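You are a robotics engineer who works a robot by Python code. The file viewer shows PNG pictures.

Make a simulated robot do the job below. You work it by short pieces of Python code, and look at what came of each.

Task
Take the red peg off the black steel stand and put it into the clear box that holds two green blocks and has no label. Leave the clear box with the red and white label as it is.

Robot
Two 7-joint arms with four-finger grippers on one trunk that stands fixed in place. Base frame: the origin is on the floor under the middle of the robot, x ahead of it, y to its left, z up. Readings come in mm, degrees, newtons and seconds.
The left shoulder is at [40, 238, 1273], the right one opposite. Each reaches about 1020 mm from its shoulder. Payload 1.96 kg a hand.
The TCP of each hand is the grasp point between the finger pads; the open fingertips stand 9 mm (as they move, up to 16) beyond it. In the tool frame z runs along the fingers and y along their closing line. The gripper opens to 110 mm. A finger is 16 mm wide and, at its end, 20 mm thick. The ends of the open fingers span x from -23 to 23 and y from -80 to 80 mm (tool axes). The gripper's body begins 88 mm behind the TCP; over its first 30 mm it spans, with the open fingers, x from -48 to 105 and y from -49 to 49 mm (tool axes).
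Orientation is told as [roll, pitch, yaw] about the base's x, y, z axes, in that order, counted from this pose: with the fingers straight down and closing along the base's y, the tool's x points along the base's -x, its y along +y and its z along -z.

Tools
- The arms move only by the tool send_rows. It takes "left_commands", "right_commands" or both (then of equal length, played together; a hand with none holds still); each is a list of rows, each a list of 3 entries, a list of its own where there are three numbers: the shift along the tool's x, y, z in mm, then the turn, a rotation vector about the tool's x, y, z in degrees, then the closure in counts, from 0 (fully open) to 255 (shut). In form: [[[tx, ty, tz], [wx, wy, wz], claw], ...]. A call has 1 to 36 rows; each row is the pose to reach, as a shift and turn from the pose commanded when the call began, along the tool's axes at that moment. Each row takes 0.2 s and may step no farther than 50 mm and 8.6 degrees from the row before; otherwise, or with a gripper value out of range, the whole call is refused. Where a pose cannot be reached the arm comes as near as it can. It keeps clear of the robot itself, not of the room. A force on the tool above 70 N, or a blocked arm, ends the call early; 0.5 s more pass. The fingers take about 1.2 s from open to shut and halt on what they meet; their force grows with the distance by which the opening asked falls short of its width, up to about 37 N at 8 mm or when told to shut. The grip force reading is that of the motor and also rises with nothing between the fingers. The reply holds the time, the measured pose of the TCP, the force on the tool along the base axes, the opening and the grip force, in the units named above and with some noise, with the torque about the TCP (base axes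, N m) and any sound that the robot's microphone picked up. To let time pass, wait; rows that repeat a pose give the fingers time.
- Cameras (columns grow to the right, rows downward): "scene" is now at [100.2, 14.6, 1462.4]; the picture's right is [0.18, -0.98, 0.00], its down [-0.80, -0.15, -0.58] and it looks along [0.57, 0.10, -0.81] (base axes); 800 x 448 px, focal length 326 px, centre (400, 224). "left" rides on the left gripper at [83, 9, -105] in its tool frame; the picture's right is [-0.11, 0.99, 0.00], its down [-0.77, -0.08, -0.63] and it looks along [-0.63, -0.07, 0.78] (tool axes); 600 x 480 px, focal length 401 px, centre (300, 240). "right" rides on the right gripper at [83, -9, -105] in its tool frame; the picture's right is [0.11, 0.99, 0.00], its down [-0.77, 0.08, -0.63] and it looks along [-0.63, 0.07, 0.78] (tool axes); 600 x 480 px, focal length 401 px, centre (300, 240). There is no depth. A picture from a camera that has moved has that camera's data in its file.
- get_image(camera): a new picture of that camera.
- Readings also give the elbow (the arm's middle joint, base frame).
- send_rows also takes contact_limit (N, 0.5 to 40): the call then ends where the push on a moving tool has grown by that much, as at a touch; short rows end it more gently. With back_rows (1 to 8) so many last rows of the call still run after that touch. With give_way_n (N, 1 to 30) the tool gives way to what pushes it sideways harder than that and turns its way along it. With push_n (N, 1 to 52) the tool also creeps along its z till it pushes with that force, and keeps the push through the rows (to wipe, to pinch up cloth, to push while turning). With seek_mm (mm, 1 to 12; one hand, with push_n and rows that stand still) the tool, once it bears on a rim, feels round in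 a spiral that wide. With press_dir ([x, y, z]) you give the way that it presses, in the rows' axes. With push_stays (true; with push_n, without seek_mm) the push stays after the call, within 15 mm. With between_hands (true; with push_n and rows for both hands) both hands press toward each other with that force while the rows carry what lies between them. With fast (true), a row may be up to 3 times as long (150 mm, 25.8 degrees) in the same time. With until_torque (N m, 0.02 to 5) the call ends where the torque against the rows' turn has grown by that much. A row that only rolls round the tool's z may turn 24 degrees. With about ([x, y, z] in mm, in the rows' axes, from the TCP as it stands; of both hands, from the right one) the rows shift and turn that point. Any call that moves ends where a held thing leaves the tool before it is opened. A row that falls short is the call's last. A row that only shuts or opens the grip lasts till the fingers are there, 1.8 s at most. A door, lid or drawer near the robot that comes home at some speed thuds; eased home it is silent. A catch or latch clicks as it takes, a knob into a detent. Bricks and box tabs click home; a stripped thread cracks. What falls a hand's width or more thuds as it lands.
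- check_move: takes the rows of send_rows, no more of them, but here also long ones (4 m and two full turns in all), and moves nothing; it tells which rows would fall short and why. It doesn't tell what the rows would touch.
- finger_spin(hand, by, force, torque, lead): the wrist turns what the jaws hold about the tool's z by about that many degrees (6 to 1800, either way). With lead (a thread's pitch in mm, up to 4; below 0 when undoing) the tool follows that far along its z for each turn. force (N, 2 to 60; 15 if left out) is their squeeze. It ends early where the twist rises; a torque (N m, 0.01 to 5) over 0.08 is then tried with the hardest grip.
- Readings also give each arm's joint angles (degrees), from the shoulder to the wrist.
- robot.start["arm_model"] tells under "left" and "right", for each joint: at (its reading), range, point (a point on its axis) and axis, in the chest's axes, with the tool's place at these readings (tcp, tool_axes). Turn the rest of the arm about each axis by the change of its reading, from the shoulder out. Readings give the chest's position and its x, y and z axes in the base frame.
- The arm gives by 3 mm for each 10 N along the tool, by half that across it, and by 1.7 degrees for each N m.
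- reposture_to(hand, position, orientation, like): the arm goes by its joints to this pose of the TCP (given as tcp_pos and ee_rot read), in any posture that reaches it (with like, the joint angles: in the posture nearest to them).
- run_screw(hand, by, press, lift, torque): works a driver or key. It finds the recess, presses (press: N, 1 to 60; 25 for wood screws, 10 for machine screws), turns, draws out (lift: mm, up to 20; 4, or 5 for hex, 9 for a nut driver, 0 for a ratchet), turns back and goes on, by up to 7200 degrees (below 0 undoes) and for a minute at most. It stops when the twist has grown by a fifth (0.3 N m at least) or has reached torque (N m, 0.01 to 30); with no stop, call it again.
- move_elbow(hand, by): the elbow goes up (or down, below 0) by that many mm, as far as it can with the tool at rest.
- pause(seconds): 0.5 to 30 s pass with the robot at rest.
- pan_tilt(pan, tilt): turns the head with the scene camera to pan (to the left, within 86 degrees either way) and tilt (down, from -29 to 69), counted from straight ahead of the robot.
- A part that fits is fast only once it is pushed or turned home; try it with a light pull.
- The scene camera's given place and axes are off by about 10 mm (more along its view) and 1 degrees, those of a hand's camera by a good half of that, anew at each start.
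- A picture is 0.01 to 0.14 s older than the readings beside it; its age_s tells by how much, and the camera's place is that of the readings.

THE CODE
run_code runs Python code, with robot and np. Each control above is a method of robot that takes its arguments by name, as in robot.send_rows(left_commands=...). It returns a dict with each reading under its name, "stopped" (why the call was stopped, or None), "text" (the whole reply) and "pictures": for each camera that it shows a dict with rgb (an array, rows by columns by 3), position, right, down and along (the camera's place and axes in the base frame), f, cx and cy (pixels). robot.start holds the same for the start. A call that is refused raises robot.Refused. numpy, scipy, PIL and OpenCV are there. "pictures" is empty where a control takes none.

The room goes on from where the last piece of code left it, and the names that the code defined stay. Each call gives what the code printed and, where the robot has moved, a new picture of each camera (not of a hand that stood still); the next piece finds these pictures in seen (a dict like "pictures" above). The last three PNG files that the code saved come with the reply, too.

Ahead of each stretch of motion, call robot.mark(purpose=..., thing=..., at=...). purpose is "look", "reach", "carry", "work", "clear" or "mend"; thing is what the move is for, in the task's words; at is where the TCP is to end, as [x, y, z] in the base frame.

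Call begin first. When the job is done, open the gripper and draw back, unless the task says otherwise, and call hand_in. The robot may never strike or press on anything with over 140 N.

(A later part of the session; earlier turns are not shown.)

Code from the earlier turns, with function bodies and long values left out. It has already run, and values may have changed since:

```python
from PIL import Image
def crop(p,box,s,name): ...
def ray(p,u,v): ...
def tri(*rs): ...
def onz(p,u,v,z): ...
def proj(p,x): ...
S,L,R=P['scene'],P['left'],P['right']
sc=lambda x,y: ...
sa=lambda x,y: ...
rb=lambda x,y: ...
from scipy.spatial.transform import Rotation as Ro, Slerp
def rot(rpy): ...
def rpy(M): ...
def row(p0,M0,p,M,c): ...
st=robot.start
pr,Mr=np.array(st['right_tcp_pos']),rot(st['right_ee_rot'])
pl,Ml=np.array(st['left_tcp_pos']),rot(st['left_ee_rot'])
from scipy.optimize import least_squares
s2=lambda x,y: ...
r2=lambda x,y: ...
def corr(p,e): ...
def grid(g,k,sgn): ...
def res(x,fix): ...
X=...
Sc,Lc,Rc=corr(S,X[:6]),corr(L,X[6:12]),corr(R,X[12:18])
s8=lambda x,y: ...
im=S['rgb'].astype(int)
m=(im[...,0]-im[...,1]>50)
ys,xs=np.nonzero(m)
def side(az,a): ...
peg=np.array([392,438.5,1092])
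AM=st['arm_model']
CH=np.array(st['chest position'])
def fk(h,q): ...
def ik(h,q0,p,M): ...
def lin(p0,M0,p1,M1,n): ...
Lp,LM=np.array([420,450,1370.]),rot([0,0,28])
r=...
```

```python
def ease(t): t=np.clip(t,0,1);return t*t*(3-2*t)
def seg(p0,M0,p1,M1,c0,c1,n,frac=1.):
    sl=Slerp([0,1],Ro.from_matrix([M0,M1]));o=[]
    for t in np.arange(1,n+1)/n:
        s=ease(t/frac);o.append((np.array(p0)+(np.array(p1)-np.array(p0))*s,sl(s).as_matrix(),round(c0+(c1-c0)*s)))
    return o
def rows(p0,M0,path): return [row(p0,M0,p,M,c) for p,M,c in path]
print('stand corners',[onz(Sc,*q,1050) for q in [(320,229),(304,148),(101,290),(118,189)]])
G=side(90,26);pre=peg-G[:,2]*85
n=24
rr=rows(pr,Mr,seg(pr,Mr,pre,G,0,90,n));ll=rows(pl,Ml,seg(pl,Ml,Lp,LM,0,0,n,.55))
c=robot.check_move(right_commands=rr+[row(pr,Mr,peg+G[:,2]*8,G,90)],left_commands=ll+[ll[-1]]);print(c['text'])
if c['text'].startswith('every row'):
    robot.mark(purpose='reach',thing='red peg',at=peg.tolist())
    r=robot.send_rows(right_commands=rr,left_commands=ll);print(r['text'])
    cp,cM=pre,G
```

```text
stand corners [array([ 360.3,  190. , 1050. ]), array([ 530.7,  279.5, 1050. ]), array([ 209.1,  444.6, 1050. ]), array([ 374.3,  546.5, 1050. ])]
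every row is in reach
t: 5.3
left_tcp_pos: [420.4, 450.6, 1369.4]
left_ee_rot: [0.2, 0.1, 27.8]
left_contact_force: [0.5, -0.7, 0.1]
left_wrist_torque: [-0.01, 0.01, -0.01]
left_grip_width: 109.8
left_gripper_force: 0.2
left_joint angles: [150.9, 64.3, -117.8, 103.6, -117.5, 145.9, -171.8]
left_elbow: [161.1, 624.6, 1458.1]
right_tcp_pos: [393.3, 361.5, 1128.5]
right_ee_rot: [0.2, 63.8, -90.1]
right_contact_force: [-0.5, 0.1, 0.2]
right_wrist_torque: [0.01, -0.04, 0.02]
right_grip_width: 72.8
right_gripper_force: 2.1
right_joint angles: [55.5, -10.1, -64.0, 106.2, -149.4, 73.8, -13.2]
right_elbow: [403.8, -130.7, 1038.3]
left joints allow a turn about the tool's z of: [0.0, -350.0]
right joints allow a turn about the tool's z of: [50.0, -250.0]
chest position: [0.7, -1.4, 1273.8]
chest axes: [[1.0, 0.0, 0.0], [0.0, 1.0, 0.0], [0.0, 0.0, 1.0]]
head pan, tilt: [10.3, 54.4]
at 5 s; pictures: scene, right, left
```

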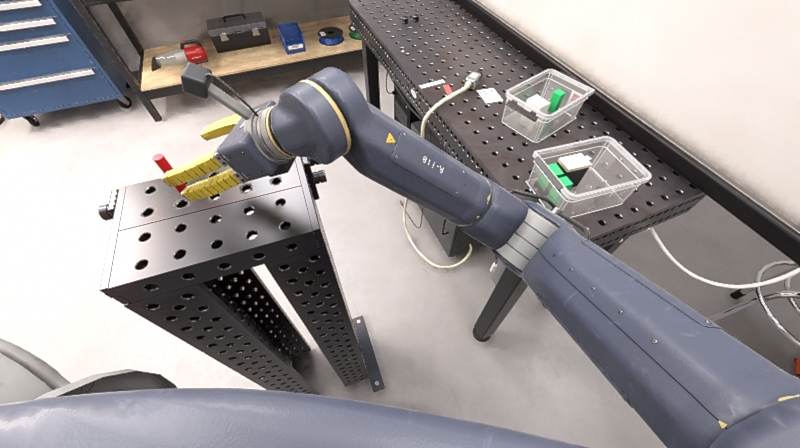

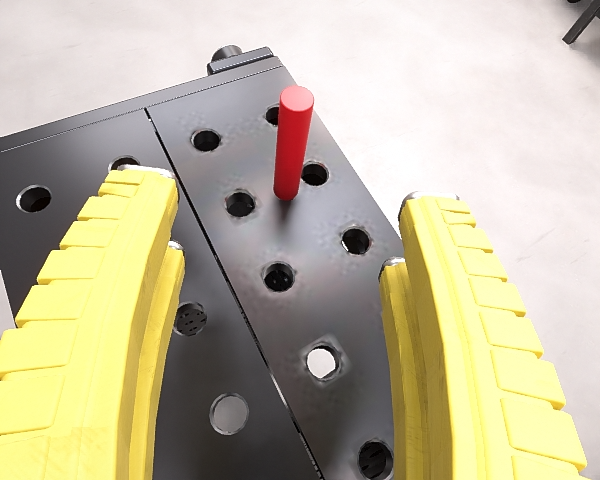

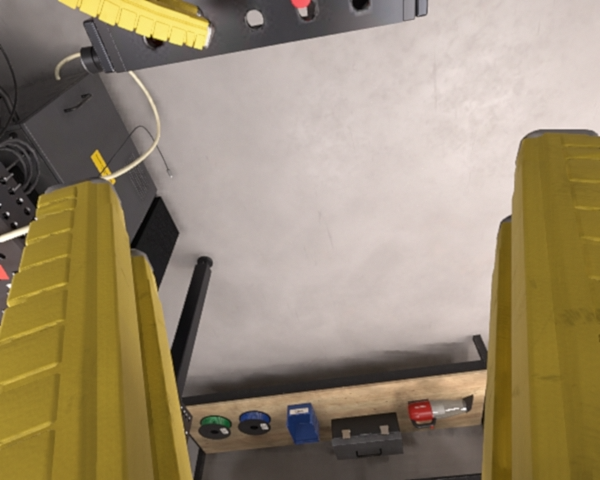

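```python
R1,S1,L1=seen['right'],seen['scene'],seen['left']
SR1={(0,2):(356,241),(0,3):(314.5,174),(1,0):(375,460),(1,1):(321,361),(1,2):(278,276),(1,3):(240,204),(1,4):(206,140.5),(2,1):(229,412.5),(2,2):(190,319),(3,4):(33.5,199)}
def res2(x,fix):
    o=list(res(x,fix));r=corr(R1,x[12:18])
    for k,v in SR1.items(): o+=list((proj(r,grid(x[23:28],k,-1))-v)/1.2)
    return np.array(o)
for fix in [10,.01]:
    so=least_squares(res2,X,args=(fix,));X2=so.x
    print(so.cost,X2[:18].round(2),X2[18:].round(2).tolist(),np.abs(so.fun).max())
Sc,Lc,Rc,R1c=corr(S,X2[:6]),corr(L,X2[6:12]),corr(R,X2[12:18]),corr(R1,X2[12:18])
print('top',tri(ray(Sc,158.3,157.6),ray(Lc,570,10),ray(R1c,297,98.5)))
print('base',tri(ray(Sc,*sc(413,282)),ray(R1c,286,189)))
print('raw',tri(ray(S,158.3,157.6),ray(L,570,10),ray(R1,297,98.5)))
print('dia',onz(R1c,280,99,1122),onz(R1c,314,99,1122))
tcp=np.array(r['right_tcp_pos']);Mm=rot(r['right_ee_rot'])
for nm,cam in [('raw',R1),('cor',R1c)]:
    print(nm,[proj(cam,tcp+Mm@[x,y,14]).round(0) for x,y in [(23,-36.4),(23,36.4),(-7,-36.4),(-7,36.4),(0,0)]])
crop(S1,(490,55,670,230),6,'a.png')
crop(R1,(80,60,480,320),3,'b.png')
```

```text
16.9246339619817 [-5.15  5.91  1.83  0.5   0.11 -0.52 -2.1   2.66 -0.01 -0.09 -0.09  0.05
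  1.32 -6.   -1.29  0.24  0.16 -0.14] [584.91, -292.25, 829.49, 0.59, 51.58, 483.55, 322.9, 1046.56, 3.68, 50.38] 1.7149552216599433
18.089296193937713 [-5.57  2.5   4.14  0.51  0.19 -0.49 -3.25  4.5   1.19 -0.19 -0.16  0.07
  3.45 -5.04 -2.93  0.22  0.3  -0.08] [573.93, -282.93, 849.18, 0.59, 50.0, 485.33, 321.18, 1049.34, 3.68, 50.0] 1.4407641758241694
top (array([ 392.3,  438.4, 1122.2]), [1.2, 1.1, 0.2])
base (array([ 392.6,  438.2, 1049.3]), [0.4, 0.4])
raw (array([ 388.4,  433.2, 1125.5]), [3.8, 6.7, 5.2])
dia [ 384.9  437.5 1122. ] [ 399.9  439.6 1122. ]
raw [array([199., 146.]), array([420., 168.]), array([203., 221.]), array([396., 238.]), array([303., 215.])]
cor [array([188., 165.]), array([405., 186.]), array([193., 237.]), array([384., 253.]), array([292., 230.])]
at 5 s; pictures: a.png, b.png
```

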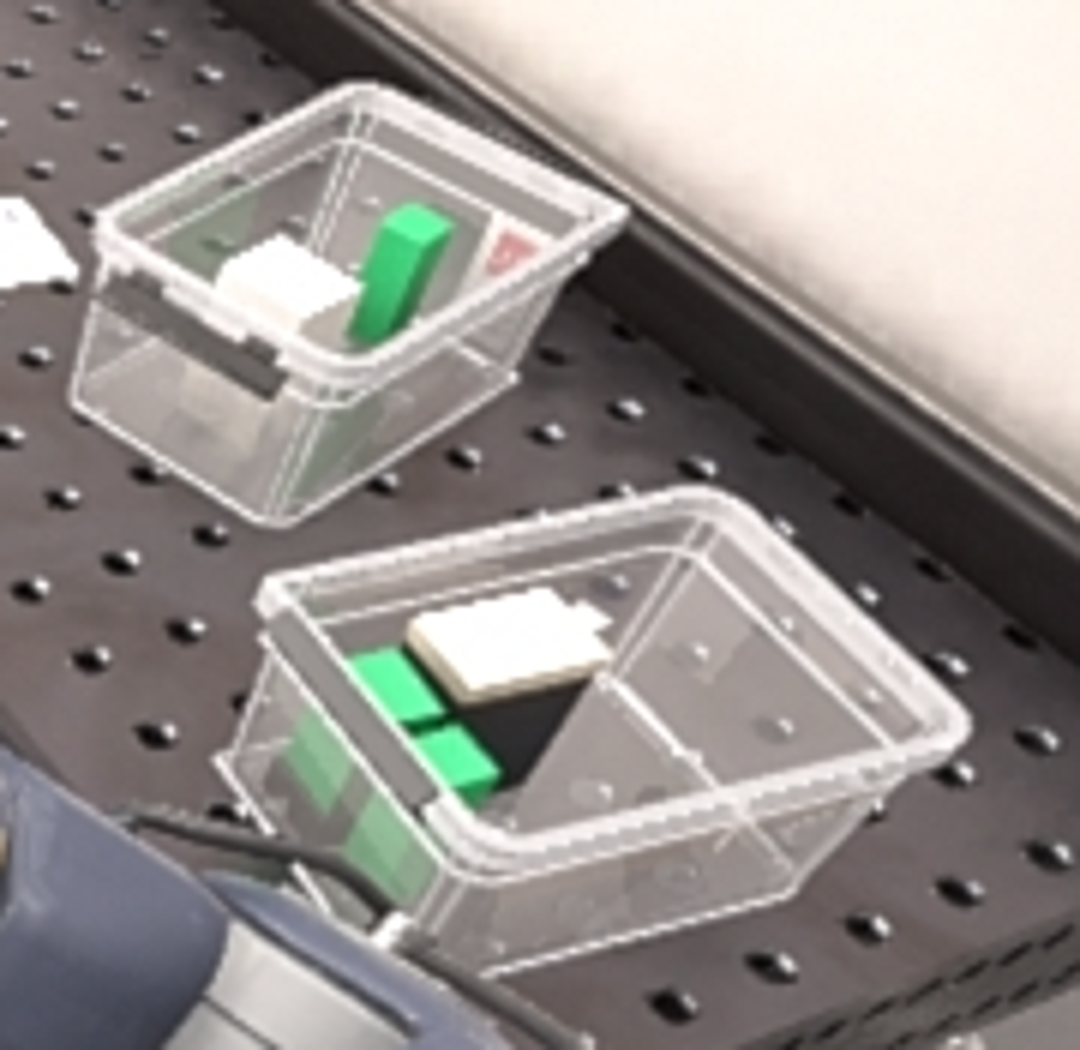

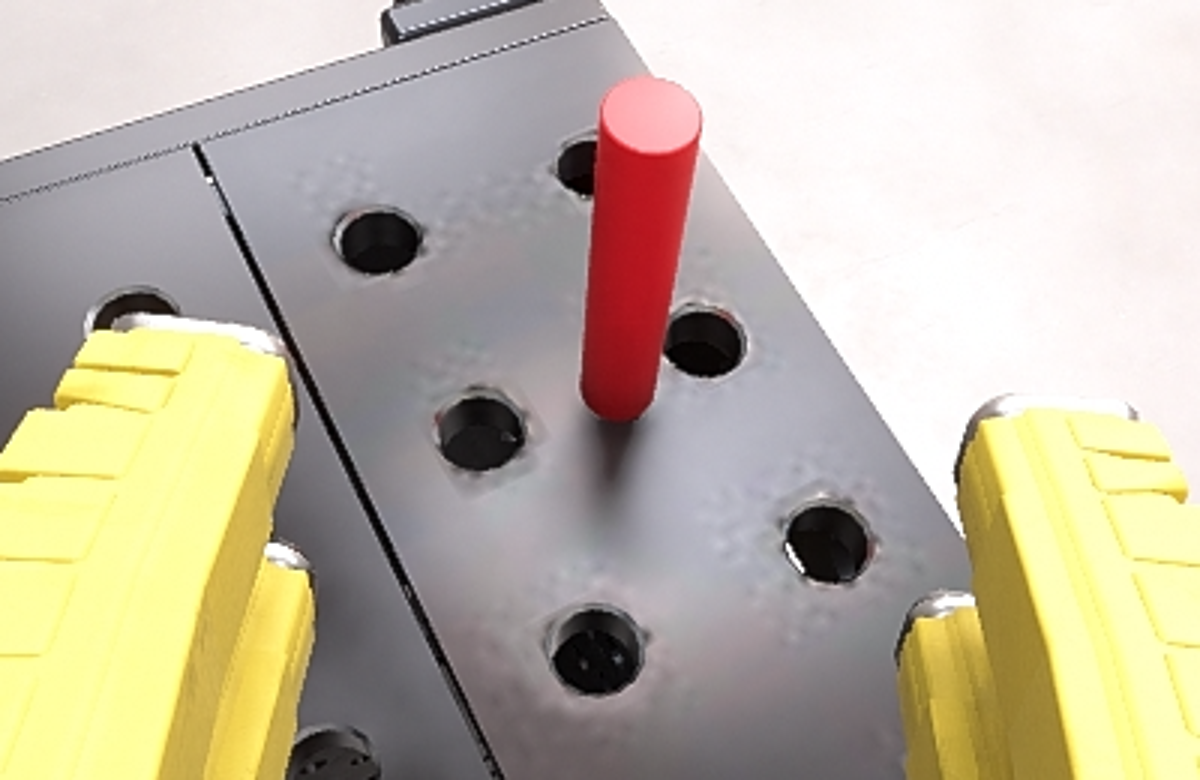

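```python
gp=np.array([392.8,442.5,1089.5])
robot.mark(purpose='reach',thing='red peg',at=gp.tolist())
path=seg(cp,cM,gp,G,90,160,8)+[(gp,G,190),(gp,G,255)]
r=robot.send_rows(right_commands=rows(cp,cM,path));print(r['text'])
cp,cM=gp,G
```

```text
t: 8.4
left_tcp_pos: [420.4, 450.6, 1369.4]
left_ee_rot: [0.2, 0.1, 27.8]
left_contact_force: [0.4, 0.1, 0.8]
left_mean force: [-0.09, 0.14, 0.16]
left_wrist_torque: [-0.02, 0.0, 0.0]
left_grip_width: 109.8
left_gripper_force: 0.0
left_joint angles: [150.9, 64.3, -117.8, 103.6, -117.5, 145.9, -171.8]
left_elbow: [158.2, 624.3, 1457.6]
right_tcp_pos: [393.4, 442.9, 1088.1]
right_ee_rot: [-0.4, 64.0, -90.4]
right_contact_force: [0.5, -0.3, 0.5]
right_mean force: [-0.18, -0.07, 0.27]
right_wrist_torque: [0.0, -0.01, -0.02]
right_grip_width: 12.3
right_gripper_force: 36.7
right_joint angles: [58.2, -16.3, -72.4, 91.7, -145.5, 59.4, -8.9]
right_elbow: [398.3, -84.3, 1061.8]
right joints allow a turn about the tool's z of: [30.0, -250.0]
chest position: [0.7, -1.4, 1273.8]
chest axes: [[1.0, 0.0, 0.0], [0.0, 1.0, 0.0], [0.0, 0.0, 1.0]]
head pan, tilt: [10.3, 54.4]
at 8 s; pictures: scene, right
```

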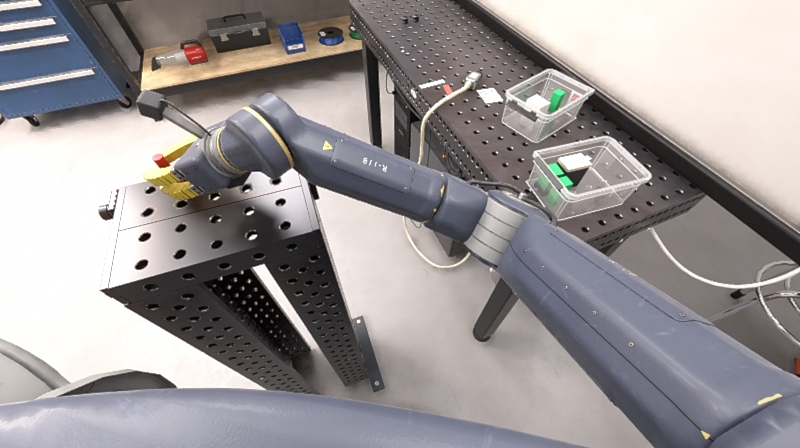

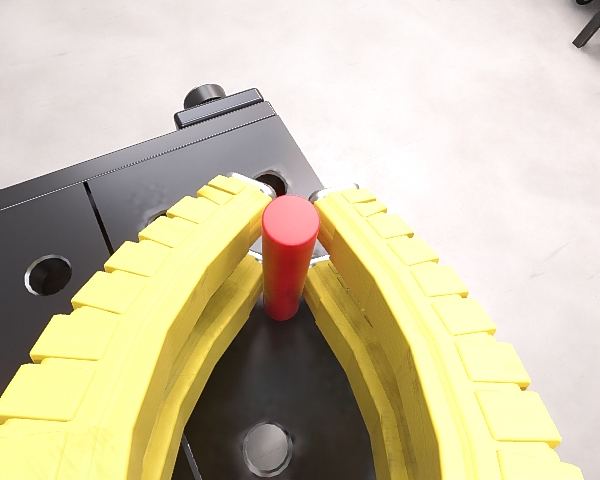

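```python
R2=seen['right'];R2c=corr(R2,X2[12:18])
tcp=np.array(r['right_tcp_pos']);Mm=rot(r['right_ee_rot'])
def ontool(cam,u,v,x):
    o,d=ray(cam,u,v);o=Mm.T@(o-tcp);d=Mm.T@d;return (o+d*(x-o[0])/d[0]).round(1)
for q in [(228,174),(213,177),(140,232),(72,295),(30,350),(0,395),(358,185),(385,208),(438,258),(495,328),(528,378),(562,440)]: print(q,ontool(R2c,*q,20))
print('inner')
for q in [(263,215),(245,255),(215,305),(190,380),(175,470),(320,232),(342,275),(375,345),(390,410),(400,478)]: print(q,ontool(R2c,*q,8))
print('peg top',onz(R2c,291,220,1122.2),'base',onz(R2c,282,305,1049.3))
crop(R2,(190,150,400,360),5,'a.png')
crop(seen['scene'],(120,80,300,220),6,'b.png')
zt=849
bc=np.array([onz(Sc,*s8(*q),zt) for q in [(85,450),(600,340),(870,620),(335,775)]]);print(bc)
C=bc.mean(0);u=(bc[1]+bc[2]-bc[0]-bc[3]);u/=np.linalg.norm(u);v=np.cross([0,0,1],u);print(C,u,v,np.degrees(np.arctan2(u[1],u[0])))
uv=lambda p:(round(float((p-C)@u)),round(float((p-C)@v)))
print('bottom',[uv(p) for p in bc])
for zr in [925,930]:
  print('rim inner',[uv(onz(Sc,*s8(*q),zr)) for q in [(190,245),(735,120),(1045,420),(480,555)]])
print('white',[uv(onz(Sc,*s8(*q),918)) for q in [(345,268),(530,225),(612,310),(425,362),(615,268)]])
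print('green',[uv(onz(Sc,*s8(*q),923)) for q in [(330,303),(392,388),(412,405),(466,468)]])
```

```text
(228, 174) [ 20.  -22.5  14.7]
(213, 177) [ 20.  -27.1  11.8]
(140, 232) [ 20.  -41.2 -20. ]
(72, 295) [ 20.  -48.8 -43.7]
(30, 350) [ 20.  -50.4 -58.2]
(0, 395) [ 20.  -50.8 -67.5]
(358, 185) [20.  22.3 15.7]
(385, 208) [20.  29.7  2.8]
(438, 258) [ 20.   41.  -20.4]
(495, 328) [ 20.   48.2 -44.5]
(528, 378) [ 20.   50.2 -57.5]
(562, 440) [ 20.   50.9 -70.4]
inner
(263, 215) [ 8.  -9.7  9.6]
(245, 255) [  8.  -13.7 -12.2]
(215, 305) [  8.  -19.5 -33.1]
(190, 380) [  8.  -21.5 -55.3]
(175, 470) [  8.  -20.4 -73.8]
(320, 232) [ 8.  10.1  2.7]
(342, 275) [  8.   16.  -17.7]
(375, 345) [  8.   22.3 -42.5]
(390, 410) [  8.   23.1 -59.7]
(400, 478) [  8.   22.5 -73.5]
peg top [ 392.   437.5 1122.2] base [ 394.1  435.3 1049.3]
[[ 731.  -194.6  849. ]
 [ 815.2 -365.5  849. ]
 [ 704.  -428.1  849. ]
 [ 611.9 -261.2  849. ]]
[ 715.525 -312.35   849.   ] [ 0.4626826  -0.88652401  0.        ] [ 0.88652401  0.4626826  -0.        ] -62.43965331828092
bottom [(-97, 68), (93, 64), (97, -64), (-93, -68)]
rim inner [(-84, 77), (111, 79), (111, -57), (-74, -55)]
rim inner [(-89, 72), (105, 74), (105, -60), (-79, -58)]
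white [(-38, 61), (27, 61), (28, 22), (-38, 19), (40, 37)]
green [(-56, 44), (-58, 9), (-57, 1), (-57, -25)]
at 8 s; pictures: a.png, b.png
```

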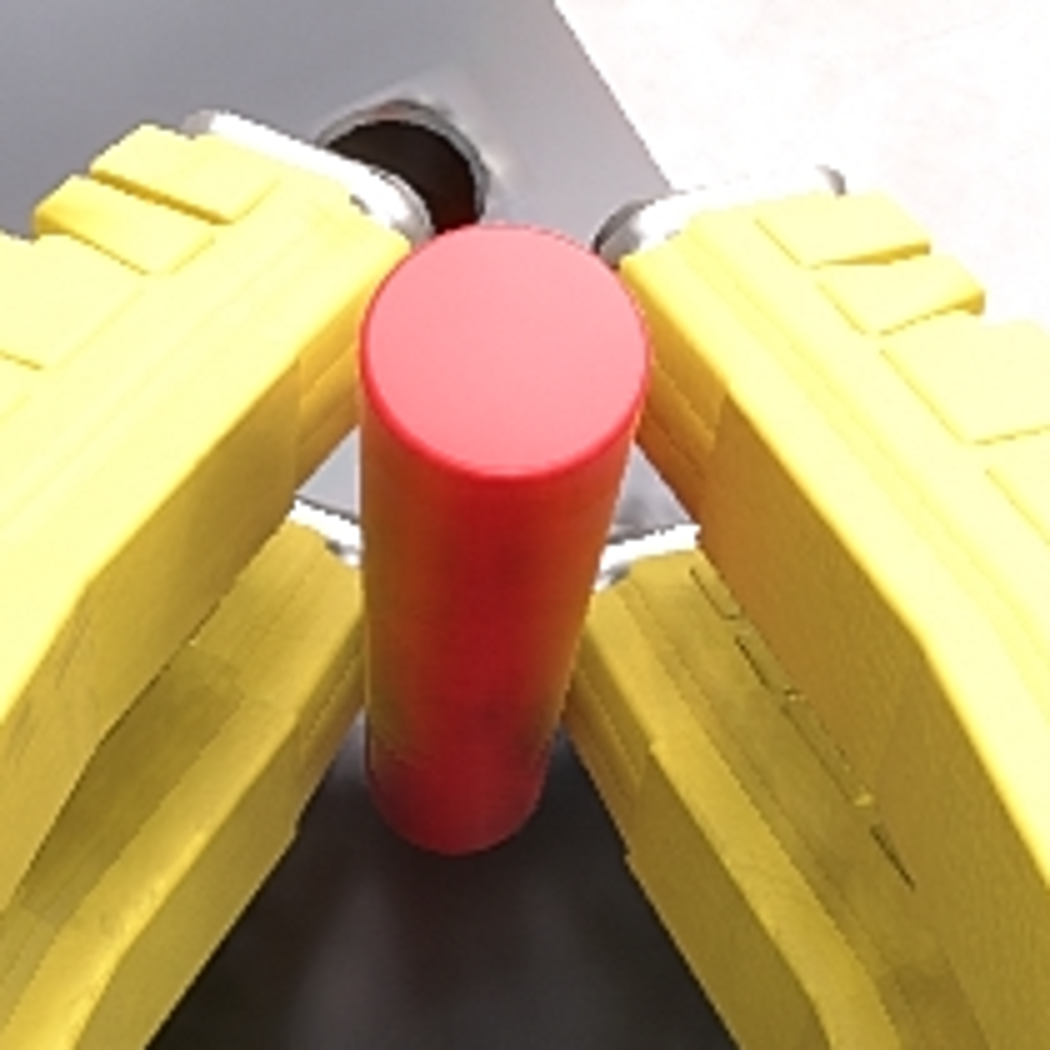

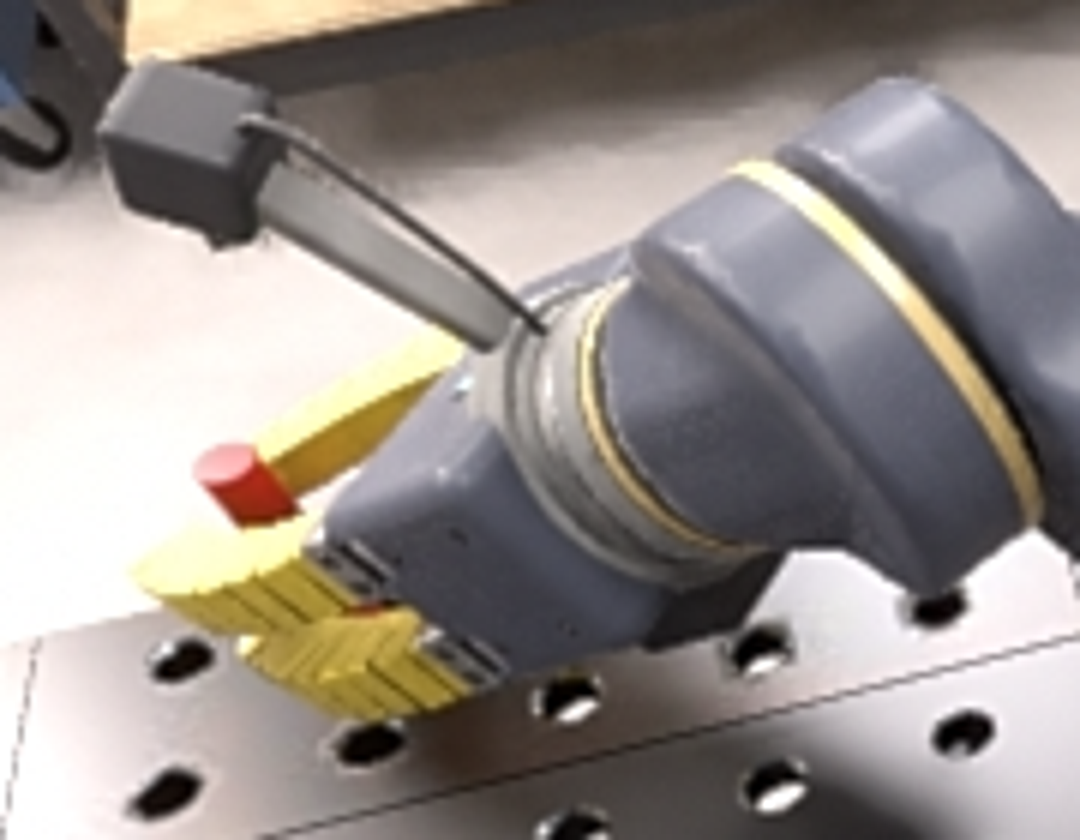

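```python
def bez(Ps,M0,M1,c,n,t0=0.,t1=1.):
    Ps=[np.array(p,float) for p in Ps];sl=Slerp([0,1],Ro.from_matrix([M0,M1]));o=[]
    for t in np.arange(1,n+1)/n:
        s=ease(t);p=(1-s)**3*Ps[0]+3*s*(1-s)**2*Ps[1]+3*s*s*(1-s)*Ps[2]+s**3*Ps[3]
        o.append((p,sl(ease((t-t0)/(t1-t0))).as_matrix(),c))
    return o
B=rot([0,0,-152.4]);ab=C+u*36+v*-15;ab[2]=1000
path=bez([cp,cp+[0,-20,150],ab+[-20,40,190],ab],cM,B,255,34,.12,.95)
print(max(np.linalg.norm(a[0]-b[0]) for a,b in zip(path,path[1:])),ab)
rr=rows(cp,cM,path)
c=robot.check_move(right_commands=rr+[row(cp,cM,ab-[0,0,150],B,255)]);print(c['text'])
if c['text'].startswith('every row'):
    robot.mark(purpose='carry',thing='red peg',at=(ab-[0,0,128]).tolist())
    r=robot.send_rows(right_commands=rr);print(r['text'])
    cp,cM=ab,B
```

```text
54.86373327330764 [ 718.88371351 -351.20510319 1000.        ]
every row is in reach
Traceback (most recent call last):
  File "code12", line 15, in <module>
    r=robot.send_rows(right_commands=rr);print(r['text'])
Refused: row 15 steps farther than a row can; nothing moved
at 8 s; pictures: scene
```

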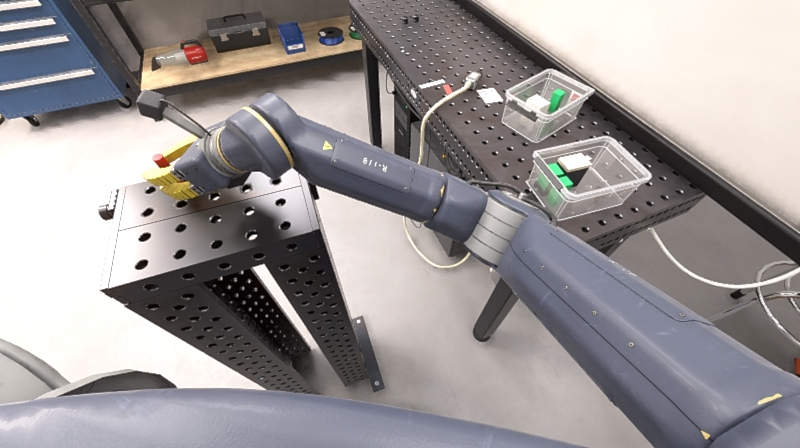

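```python
def bez(Ps,M0,M1,c,n,t0=0.,t1=1.):
    Ps=[np.array(p,float) for p in Ps];sl=Slerp([0,1],Ro.from_matrix([M0,M1]));o=[]
    s=np.linspace(0,1,500)[:,None];Q=(1-s)**3*Ps[0]+3*s*(1-s)**2*Ps[1]+3*s*s*(1-s)*Ps[2]+s**3*Ps[3]
    d=np.r_[0,np.cumsum(np.linalg.norm(np.diff(Q,axis=0),axis=1))];d/=d[-1]
    for t in np.arange(1,n+1)/n:
        p=np.array([np.interp(ease(t),d,Q[:,i]) for i in range(3)])
        o.append((p,sl(ease((t-t0)/(t1-t0))).as_matrix(),c))
    return o
path=bez([cp,cp+[0,-20,150],ab+[-20,40,190],ab],cM,B,255,34,.12,.95)
print(max(np.linalg.norm(a[0]-b[0]) for a,b in zip(path,path[1:])))
rr=rows(cp,cM,path)
c=robot.check_move(right_commands=rr+[row(cp,cM,ab-[0,0,150],B,255)]);print(c['text'])
if c['text'].startswith('every row'):
    robot.mark(purpose='carry',thing='red peg',at=(ab-[0,0,128]).tolist())
    r=robot.send_rows(right_commands=rr);print(r['text'])
    cp,cM=ab,B
```

```text
41.42942905631756
every row is in reach
t: 15.7
left_tcp_pos: [420.4, 450.6, 1369.4]
left_ee_rot: [0.2, 0.1, 27.8]
left_contact_force: [0.8, -0.1, 0.0]
left_wrist_torque: [0.01, 0.0, 0.01]
left_grip_width: 109.8
left_gripper_force: 0.0
left_joint angles: [150.9, 64.3, -117.8, 103.6, -117.5, 145.9, -171.8]
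left_elbow: [158.2, 624.3, 1457.6]
right_tcp_pos: [719.5, -352.2, 998.7]
right_ee_rot: [-0.1, 0.2, -152.2]
right_contact_force: [0.7, -0.4, -0.2]
right_wrist_torque: [-0.01, 0.01, 0.03]
right_grip_width: 11.7
right_gripper_force: 37.4
right_joint angles: [84.1, 39.0, -86.0, 68.2, -128.5, 107.3, -32.9]
right_elbow: [400.8, -491.4, 1235.4]
right joints allow a turn about the tool's z of: [220.0, -140.0]
chest position: [0.7, -1.4, 1273.8]
chest axes: [[1.0, 0.0, 0.0], [0.0, 1.0, 0.0], [0.0, 0.0, 1.0]]
head pan, tilt: [10.3, 54.4]
at 16 s; pictures: scene, right
```

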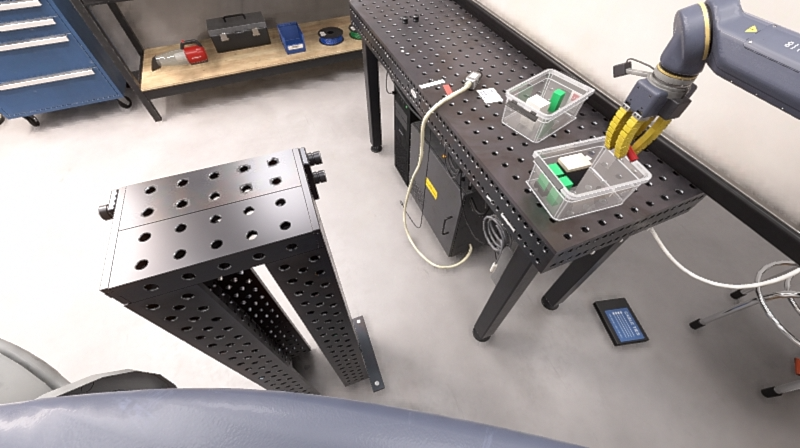

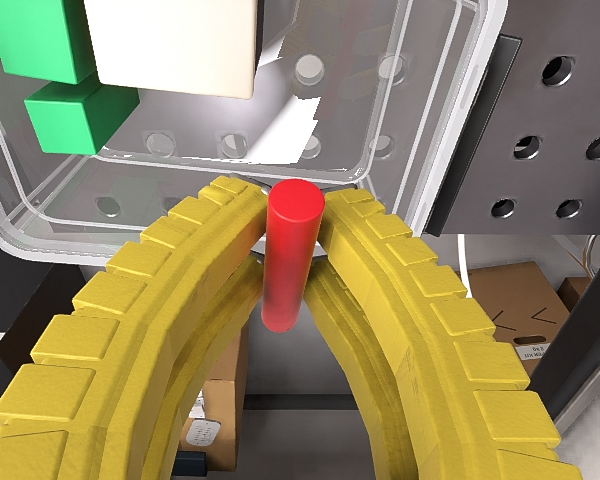

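```python
R3=seen['right'];R3c=corr(R3,X2[12:18]);S3=seen['scene']
tcp=np.array(r['right_tcp_pos']);Mm=rot(r['right_ee_rot'])
for n,s,q in [('white nl',(425,362),(103,80)),('white nr',(612,310),(251,94)),('green nr',(466,468),(96,154)),('green fr',(412,405),(81,103)),('green2 nr',(392,388),(78,83))]:
    x,e=tri(ray(Sc,*s8(*s)),ray(R3c,*q));print(n,x,e,uv(x))
print('tcp',uv(tcp))
for zr in [925,932]:
    print('rim inner',[uv(onz(R3c,*q,zr)) for q in [(40,250),(100,257),(492,20),(455,120),(420,215)]])
print('floor edge',[uv(onz(R3c,*q,851)) for q in [(110,160),(200,168),(340,180),(370,160),(390,80),(405,10)]])
print('holes',[onz(R3c,*q,849) for q in [(558,70),(527,147),(503,208),(568,208),(310,68),(392,68),(160,144),(233,145)]])
print([grid(X2[18:23],k,-1).round(1) for k in [(2,4),(1,4),(0,4),(0,5),(2,2),(1,0)]])
crop(R3,(0,0,600,340),2,'a.png')
crop(S3,(520,100,680,230),7,'b.png')
```

```text
white nl [ 702.9 -265.6  927.9] [1.3, 1.3] (-47, 10)
white nr [ 733.7 -320.7  929.9] [1.1, 1.1] (16, 12)
green nr [ 664.7 -273.2  925.4] [1.1, 1.1] (-58, -27)
green fr [ 686.4 -260.6  926.1] [0.9, 0.9] (-59, -2)
green2 nr [ 693.8 -256.5  924.7] [1.1, 1.1] (-60, 7)
tcp (37, -15)
rim inner [(-102, -95), (-69, -96), (110, 50), (110, 9), (110, -45)]
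rim inner [(-97, -88), (-65, -90), (107, 51), (107, 11), (107, -41)]
floor edge [(-85, -73), (-23, -72), (76, -71), (94, -52), (94, 2), (93, 40)]
holes [array([ 822.6, -476.6,  849. ]), array([ 780.2, -504.3,  849. ]), array([ 738.1, -532.2,  849. ]), array([ 766. , -573.6,  849. ]), array([ 738.8, -351. ,  849. ]), array([ 766.7, -392.1,  849. ]), array([ 640.8, -294.6,  849. ]), array([ 668.1, -336.2,  849. ])]
[array([ 768.3, -393.5,  849.2]), array([ 726.7, -421.3,  849.2]), array([ 685.2, -449.1,  849.2]), array([ 713. , -490.7,  849.2]), array([ 712.7, -310.4,  849.2]), array([ 615.5, -255.1,  849.2])]
at 16 s; pictures: a.png, b.png
```

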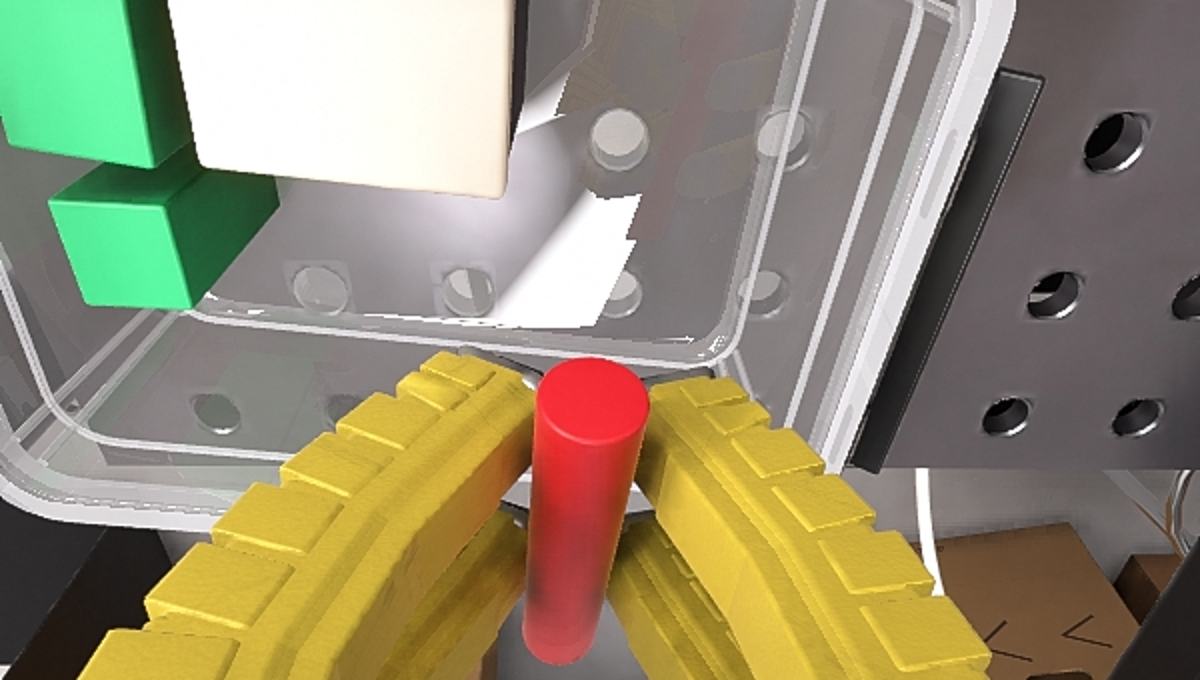

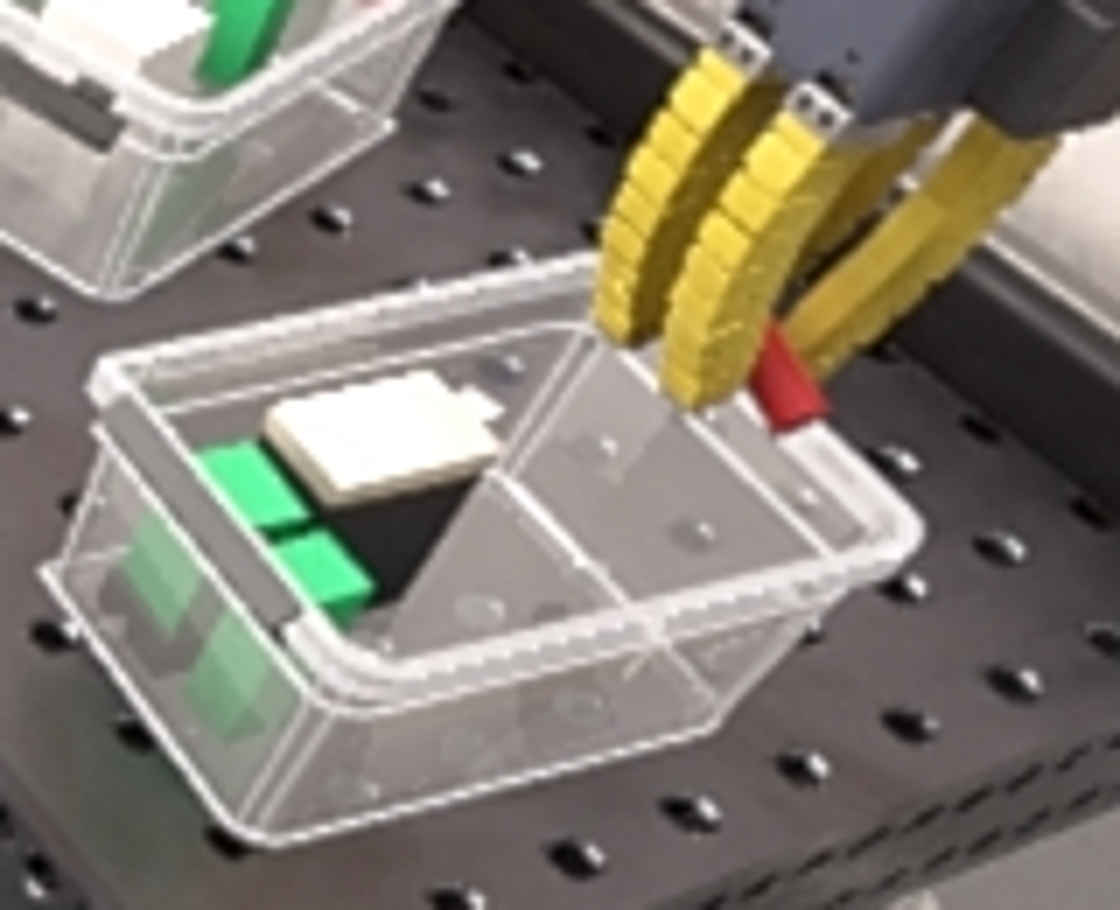

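```python
tg=C+u*34+v*-21
p1=np.r_[tg[:2],888.]
robot.mark(purpose='carry',thing='red peg',at=[tg[0],tg[1],870])
path=bez([cp,np.r_[tg[:2],985],np.r_[tg[:2],950],p1],cM,B,255,10)
r=robot.send_rows(right_commands=rows(cp,cM,path));cp=p1
print(r['stopped'],r['right_tcp_pos'],r['right_contact_force'],r['right_grip_width'])
if r['stopped'] is None and np.linalg.norm(r['right_contact_force'])<2.5:
    r=robot.send_rows(right_commands=[[[0,0,z],[0,0,0],255] for z in [4,8,11,13,15,17,18.5,20]],contact_limit=3)
    print(r['text'])
```

```text
None [713.2, -353.4, 887.8] [1.0, -0.3, -1.5] 0.2
t: 20.1
left_tcp_pos: [420.4, 450.6, 1369.4]
left_ee_rot: [0.2, 0.1, 27.8]
left_contact_force: [-0.4, 0.2, 0.6]
left_wrist_torque: [-0.02, 0.01, 0.03]
left_grip_width: 109.8
left_gripper_force: 0.1
left_joint angles: [150.9, 64.3, -117.8, 103.6, -117.5, 145.9, -171.8]
left_elbow: [159.1, 626.6, 1456.3]
right_tcp_pos: [712.8, -352.4, 867.3]
right_ee_rot: [-0.1, 0.2, -152.2]
right_contact_force: [0.2, -0.1, -0.1]
right_wrist_torque: [0.0, -0.01, 0.02]
right_grip_width: 0.2
right_gripper_force: 31.4
right_joint angles: [71.9, 36.8, -83.1, 63.6, -130.1, 95.7, -29.8]
right_elbow: [397.8, -478.2, 1161.7]
right joints allow a turn about the tool's z of: [220.0, -150.0]
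chest position: [0.7, -1.4, 1273.8]
chest axes: [[1.0, 0.0, 0.0], [0.0, 1.0, 0.0], [0.0, 0.0, 1.0]]
head pan, tilt: [10.3, 54.4]
at 20 s; pictures: scene, right
```

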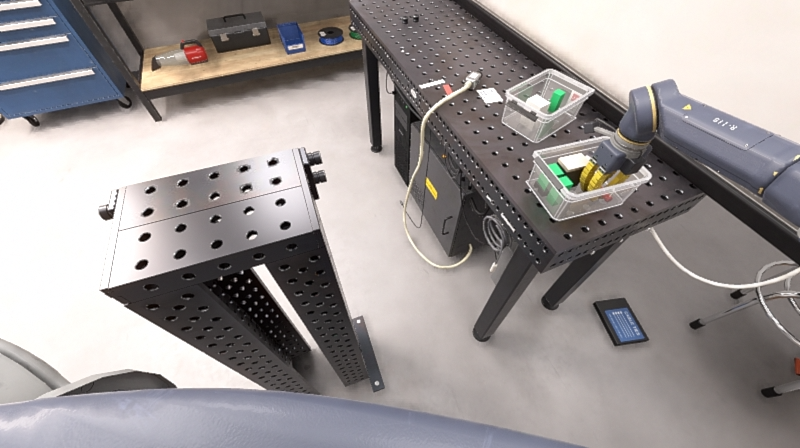

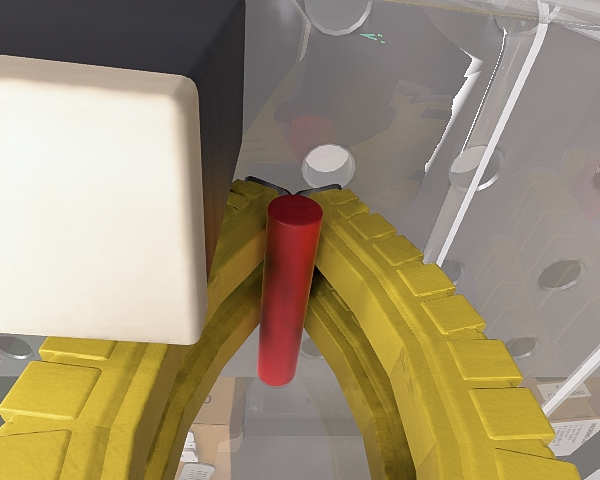

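```python
cp=p1-[0,0,20]
R4=seen['right'];R4c=corr(R4,X2[12:18]);S4=seen['scene']
tcp=np.array(r['right_tcp_pos']);Mm=rot(r['right_ee_rot'])
def atw(cam,uu,vv,w,D=15):
    o,d=ray(cam,uu,vv);return o+d*(D*cam['f']/w)/(d@cam['along'])
for D in [14.5,15]:
    a,b=atw(R4c,295.5,211,55,D),atw(R4c,277,374,37.5,D)
    print((Mm.T@(a-tcp)).round(1),(Mm.T@(b-tcp)).round(1),np.linalg.norm(a-b),uv(a),uv(b),a[2],b[2])
print('white',[uv(onz(R4c,*q,929)) for q in [(198,342),(0,333),(192,80)]])
print('holes',[onz(R4c,*q,849) for q in [(328,165),(474,167)]])
crop(S4,(520,100,680,230),7,'b.png');crop(R4,(150,120,450,420),3,'a.png')
```

```text
[ 27.6  -0.5 -16.8] [-50.1   0.3 -15.7] 77.66467790010297 (34, 7) (35, -71) 884.1683258893211 882.8156131338184
[ 25.5  -0.3 -13.8] [-54.8   0.5 -12.6] 80.34277024148578 (34, 5) (35, -76) 881.1567143275545 879.7573563046207
white [(17, 9), (-16, 7), (18, 52)]
holes [array([ 738.6, -351. ,  849. ]), array([ 765.9, -392.8,  849. ])]
at 20 s; pictures: b.png, a.png
```

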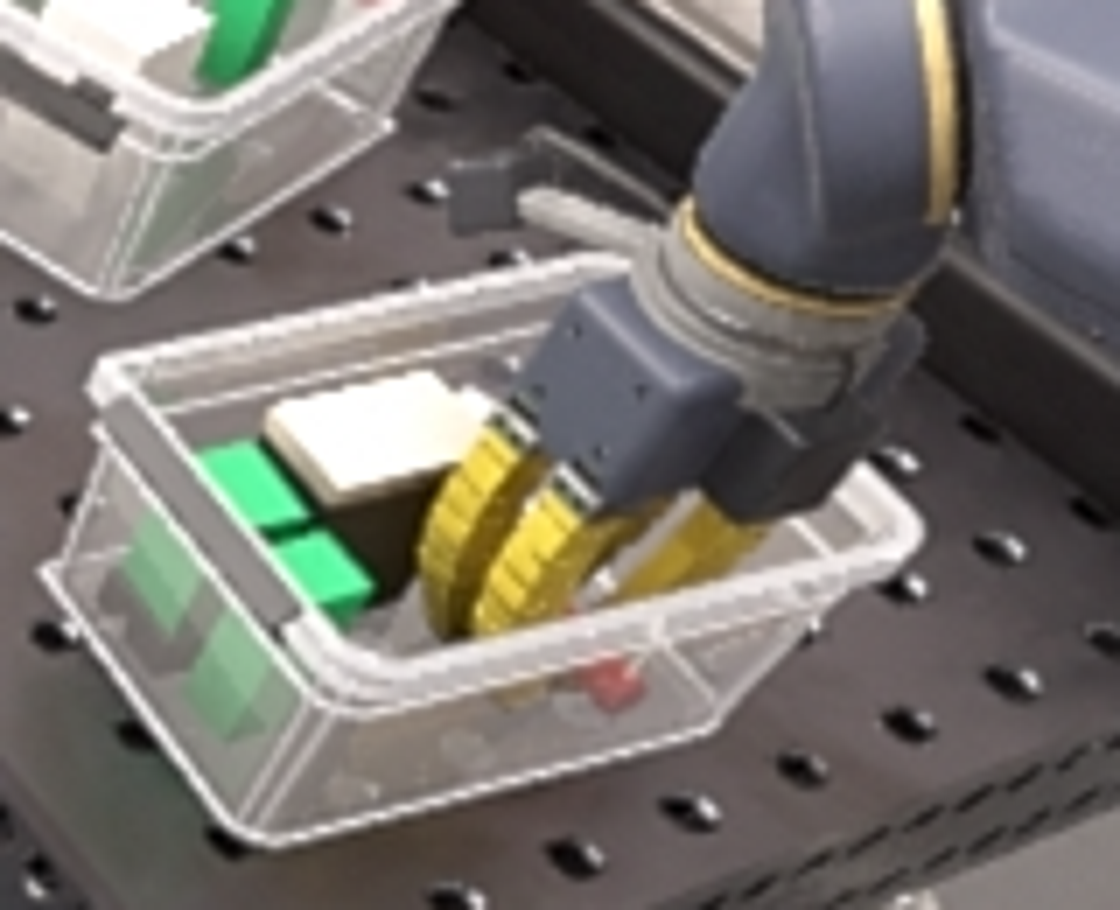

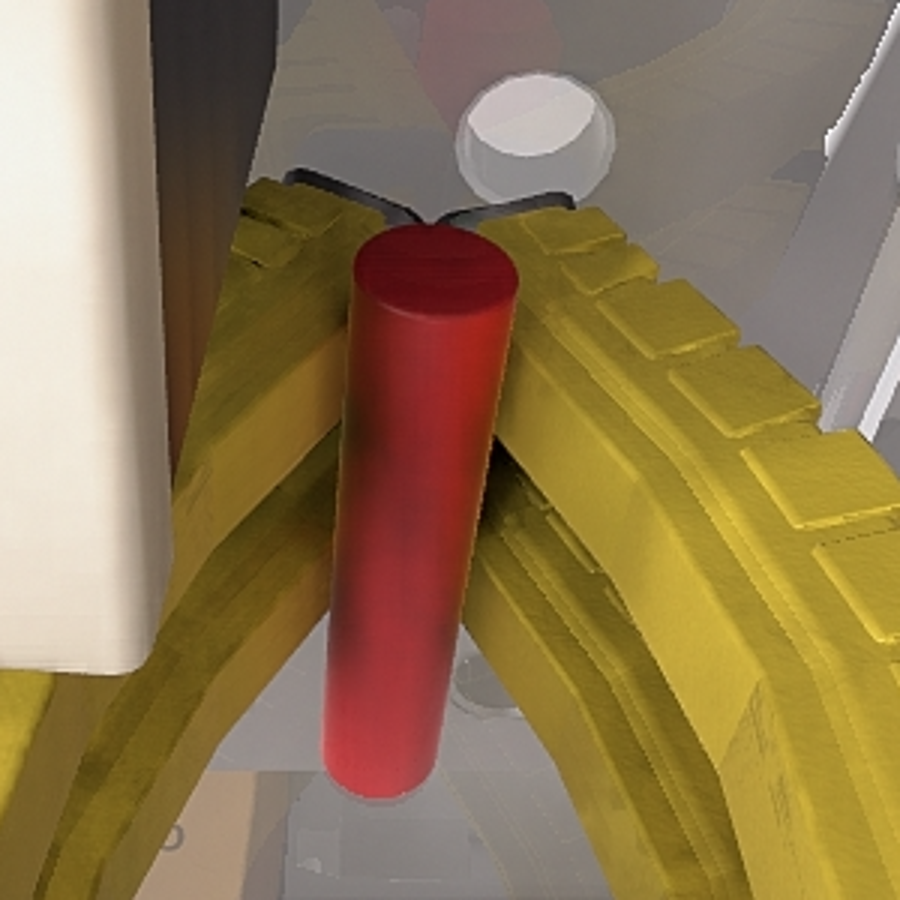

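```python
p2=cp+v*2.5
robot.mark(purpose='clear',thing='red peg',at=p2.tolist())
path=[(cp+v*1.5,B,255),(p2,B,246),(p2,B,236),(p2,B,226),(p2,B,216),(p2,B,206),(p2,B,196)]
r=robot.send_rows(right_commands=rows(cp,cM,path));print(r['text']);cp=p2
```

```text
t: 22.8
left_tcp_pos: [420.3, 450.7, 1369.4]
left_ee_rot: [0.2, 0.1, 27.8]
left_contact_force: [-0.8, -0.3, 0.8]
left_mean force: [0.03, 0.04, -0.16]
left_wrist_torque: [0.02, -0.02, -0.01]
left_grip_width: 109.8
left_gripper_force: 0.0
left_joint angles: [150.9, 64.3, -117.8, 103.6, -117.5, 145.9, -171.8]
left_elbow: [159.1, 626.6, 1456.3]
right_tcp_pos: [714.5, -351.1, 868.2]
right_ee_rot: [0.0, 0.2, -152.2]
right_contact_force: [-0.9, -0.1, 2.7]
right_mean force: [-0.27, -0.05, 1.76]
right_wrist_torque: [0.01, 0.0, 0.02]
right_grip_width: 26.3
right_gripper_force: 3.2
right_joint angles: [72.1, 36.4, -83.2, 63.0, -130.0, 95.8, -30.0]
right_elbow: [401.0, -474.0, 1162.8]
right joints allow a turn about the tool's z of: [220.0, -150.0]
chest position: [0.6, -1.3, 1273.8]
chest axes: [[1.0, 0.0, 0.0001], [0.0, 1.0, -0.0001], [-0.0001, 0.0001, 1.0]]
head pan, tilt: [10.3, 54.4]
at 23 s; pictures: scene, right
```

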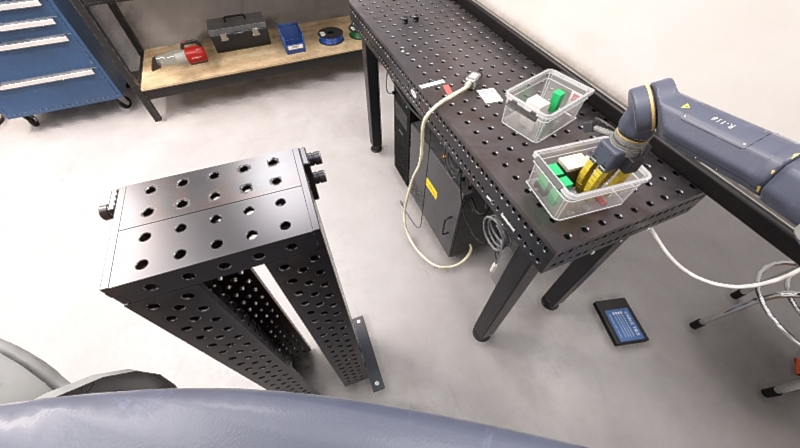

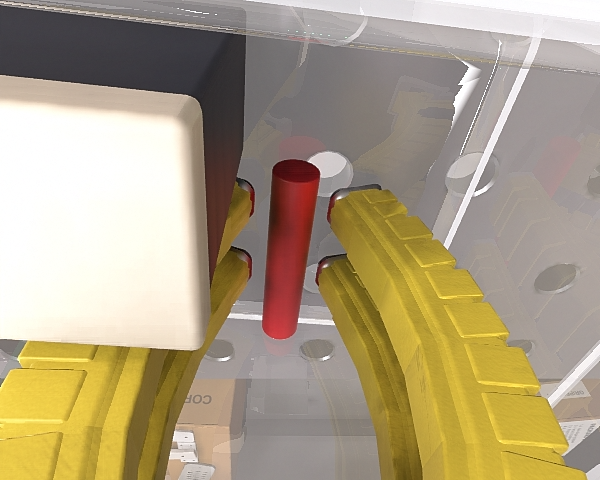

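```python
p3=np.r_[(cp-v*4)[:2],1070.]
robot.mark(purpose='clear',thing='red peg',at=p3.tolist())
path=[(p,M,round(196*np.clip((1070-p[2])/95,0,1))) for p,M,c in seg(cp,cM,p3,B,196,196,13)]
r=robot.send_rows(right_commands=rows(cp,cM,path));print(r['text']);cp=p3
S5=robot.get_image(camera='scene')['pictures']['scene']
a=Image.fromarray(S1['rgb']).crop((490,55,670,230)).resize((720,700),Image.BICUBIC);b=Image.fromarray(S5['rgb']).crop((490,55,670,230)).resize((720,700),Image.BICUBIC)
Image.fromarray(np.hstack([np.array(a),np.array(b)])).save('a.png')
```

```text
t: 25.7
left_tcp_pos: [420.3, 450.6, 1369.4]
left_ee_rot: [0.2, 0.1, 27.8]
left_contact_force: [-0.2, 0.5, -0.3]
left_wrist_torque: [0.0, 0.01, -0.04]
left_grip_width: 109.8
left_gripper_force: 0.1
left_joint angles: [150.9, 64.3, -117.8, 103.6, -117.5, 145.9, -171.8]
left_elbow: [159.2, 624.0, 1458.1]
right_tcp_pos: [712.0, -354.0, 1070.1]
right_ee_rot: [-0.2, -0.2, -152.3]
right_contact_force: [-0.3, -0.3, -0.8]
right_wrist_torque: [0.03, 0.0, 0.01]
right_grip_width: 110.1
right_gripper_force: 0.1
right_joint angles: [90.3, 40.1, -86.6, 70.3, -129.0, 114.8, -35.6]
right_elbow: [397.4, -499.6, 1277.0]
right joints allow a turn about the tool's z of: [220.0, -140.0]
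chest position: [0.6, -1.4, 1273.8]
chest axes: [[1.0, 0.0, 0.0001], [0.0, 1.0, 0.0], [-0.0001, 0.0, 1.0]]
head pan, tilt: [10.3, 54.4]
at 26 s; pictures: scene, right, a.png
```

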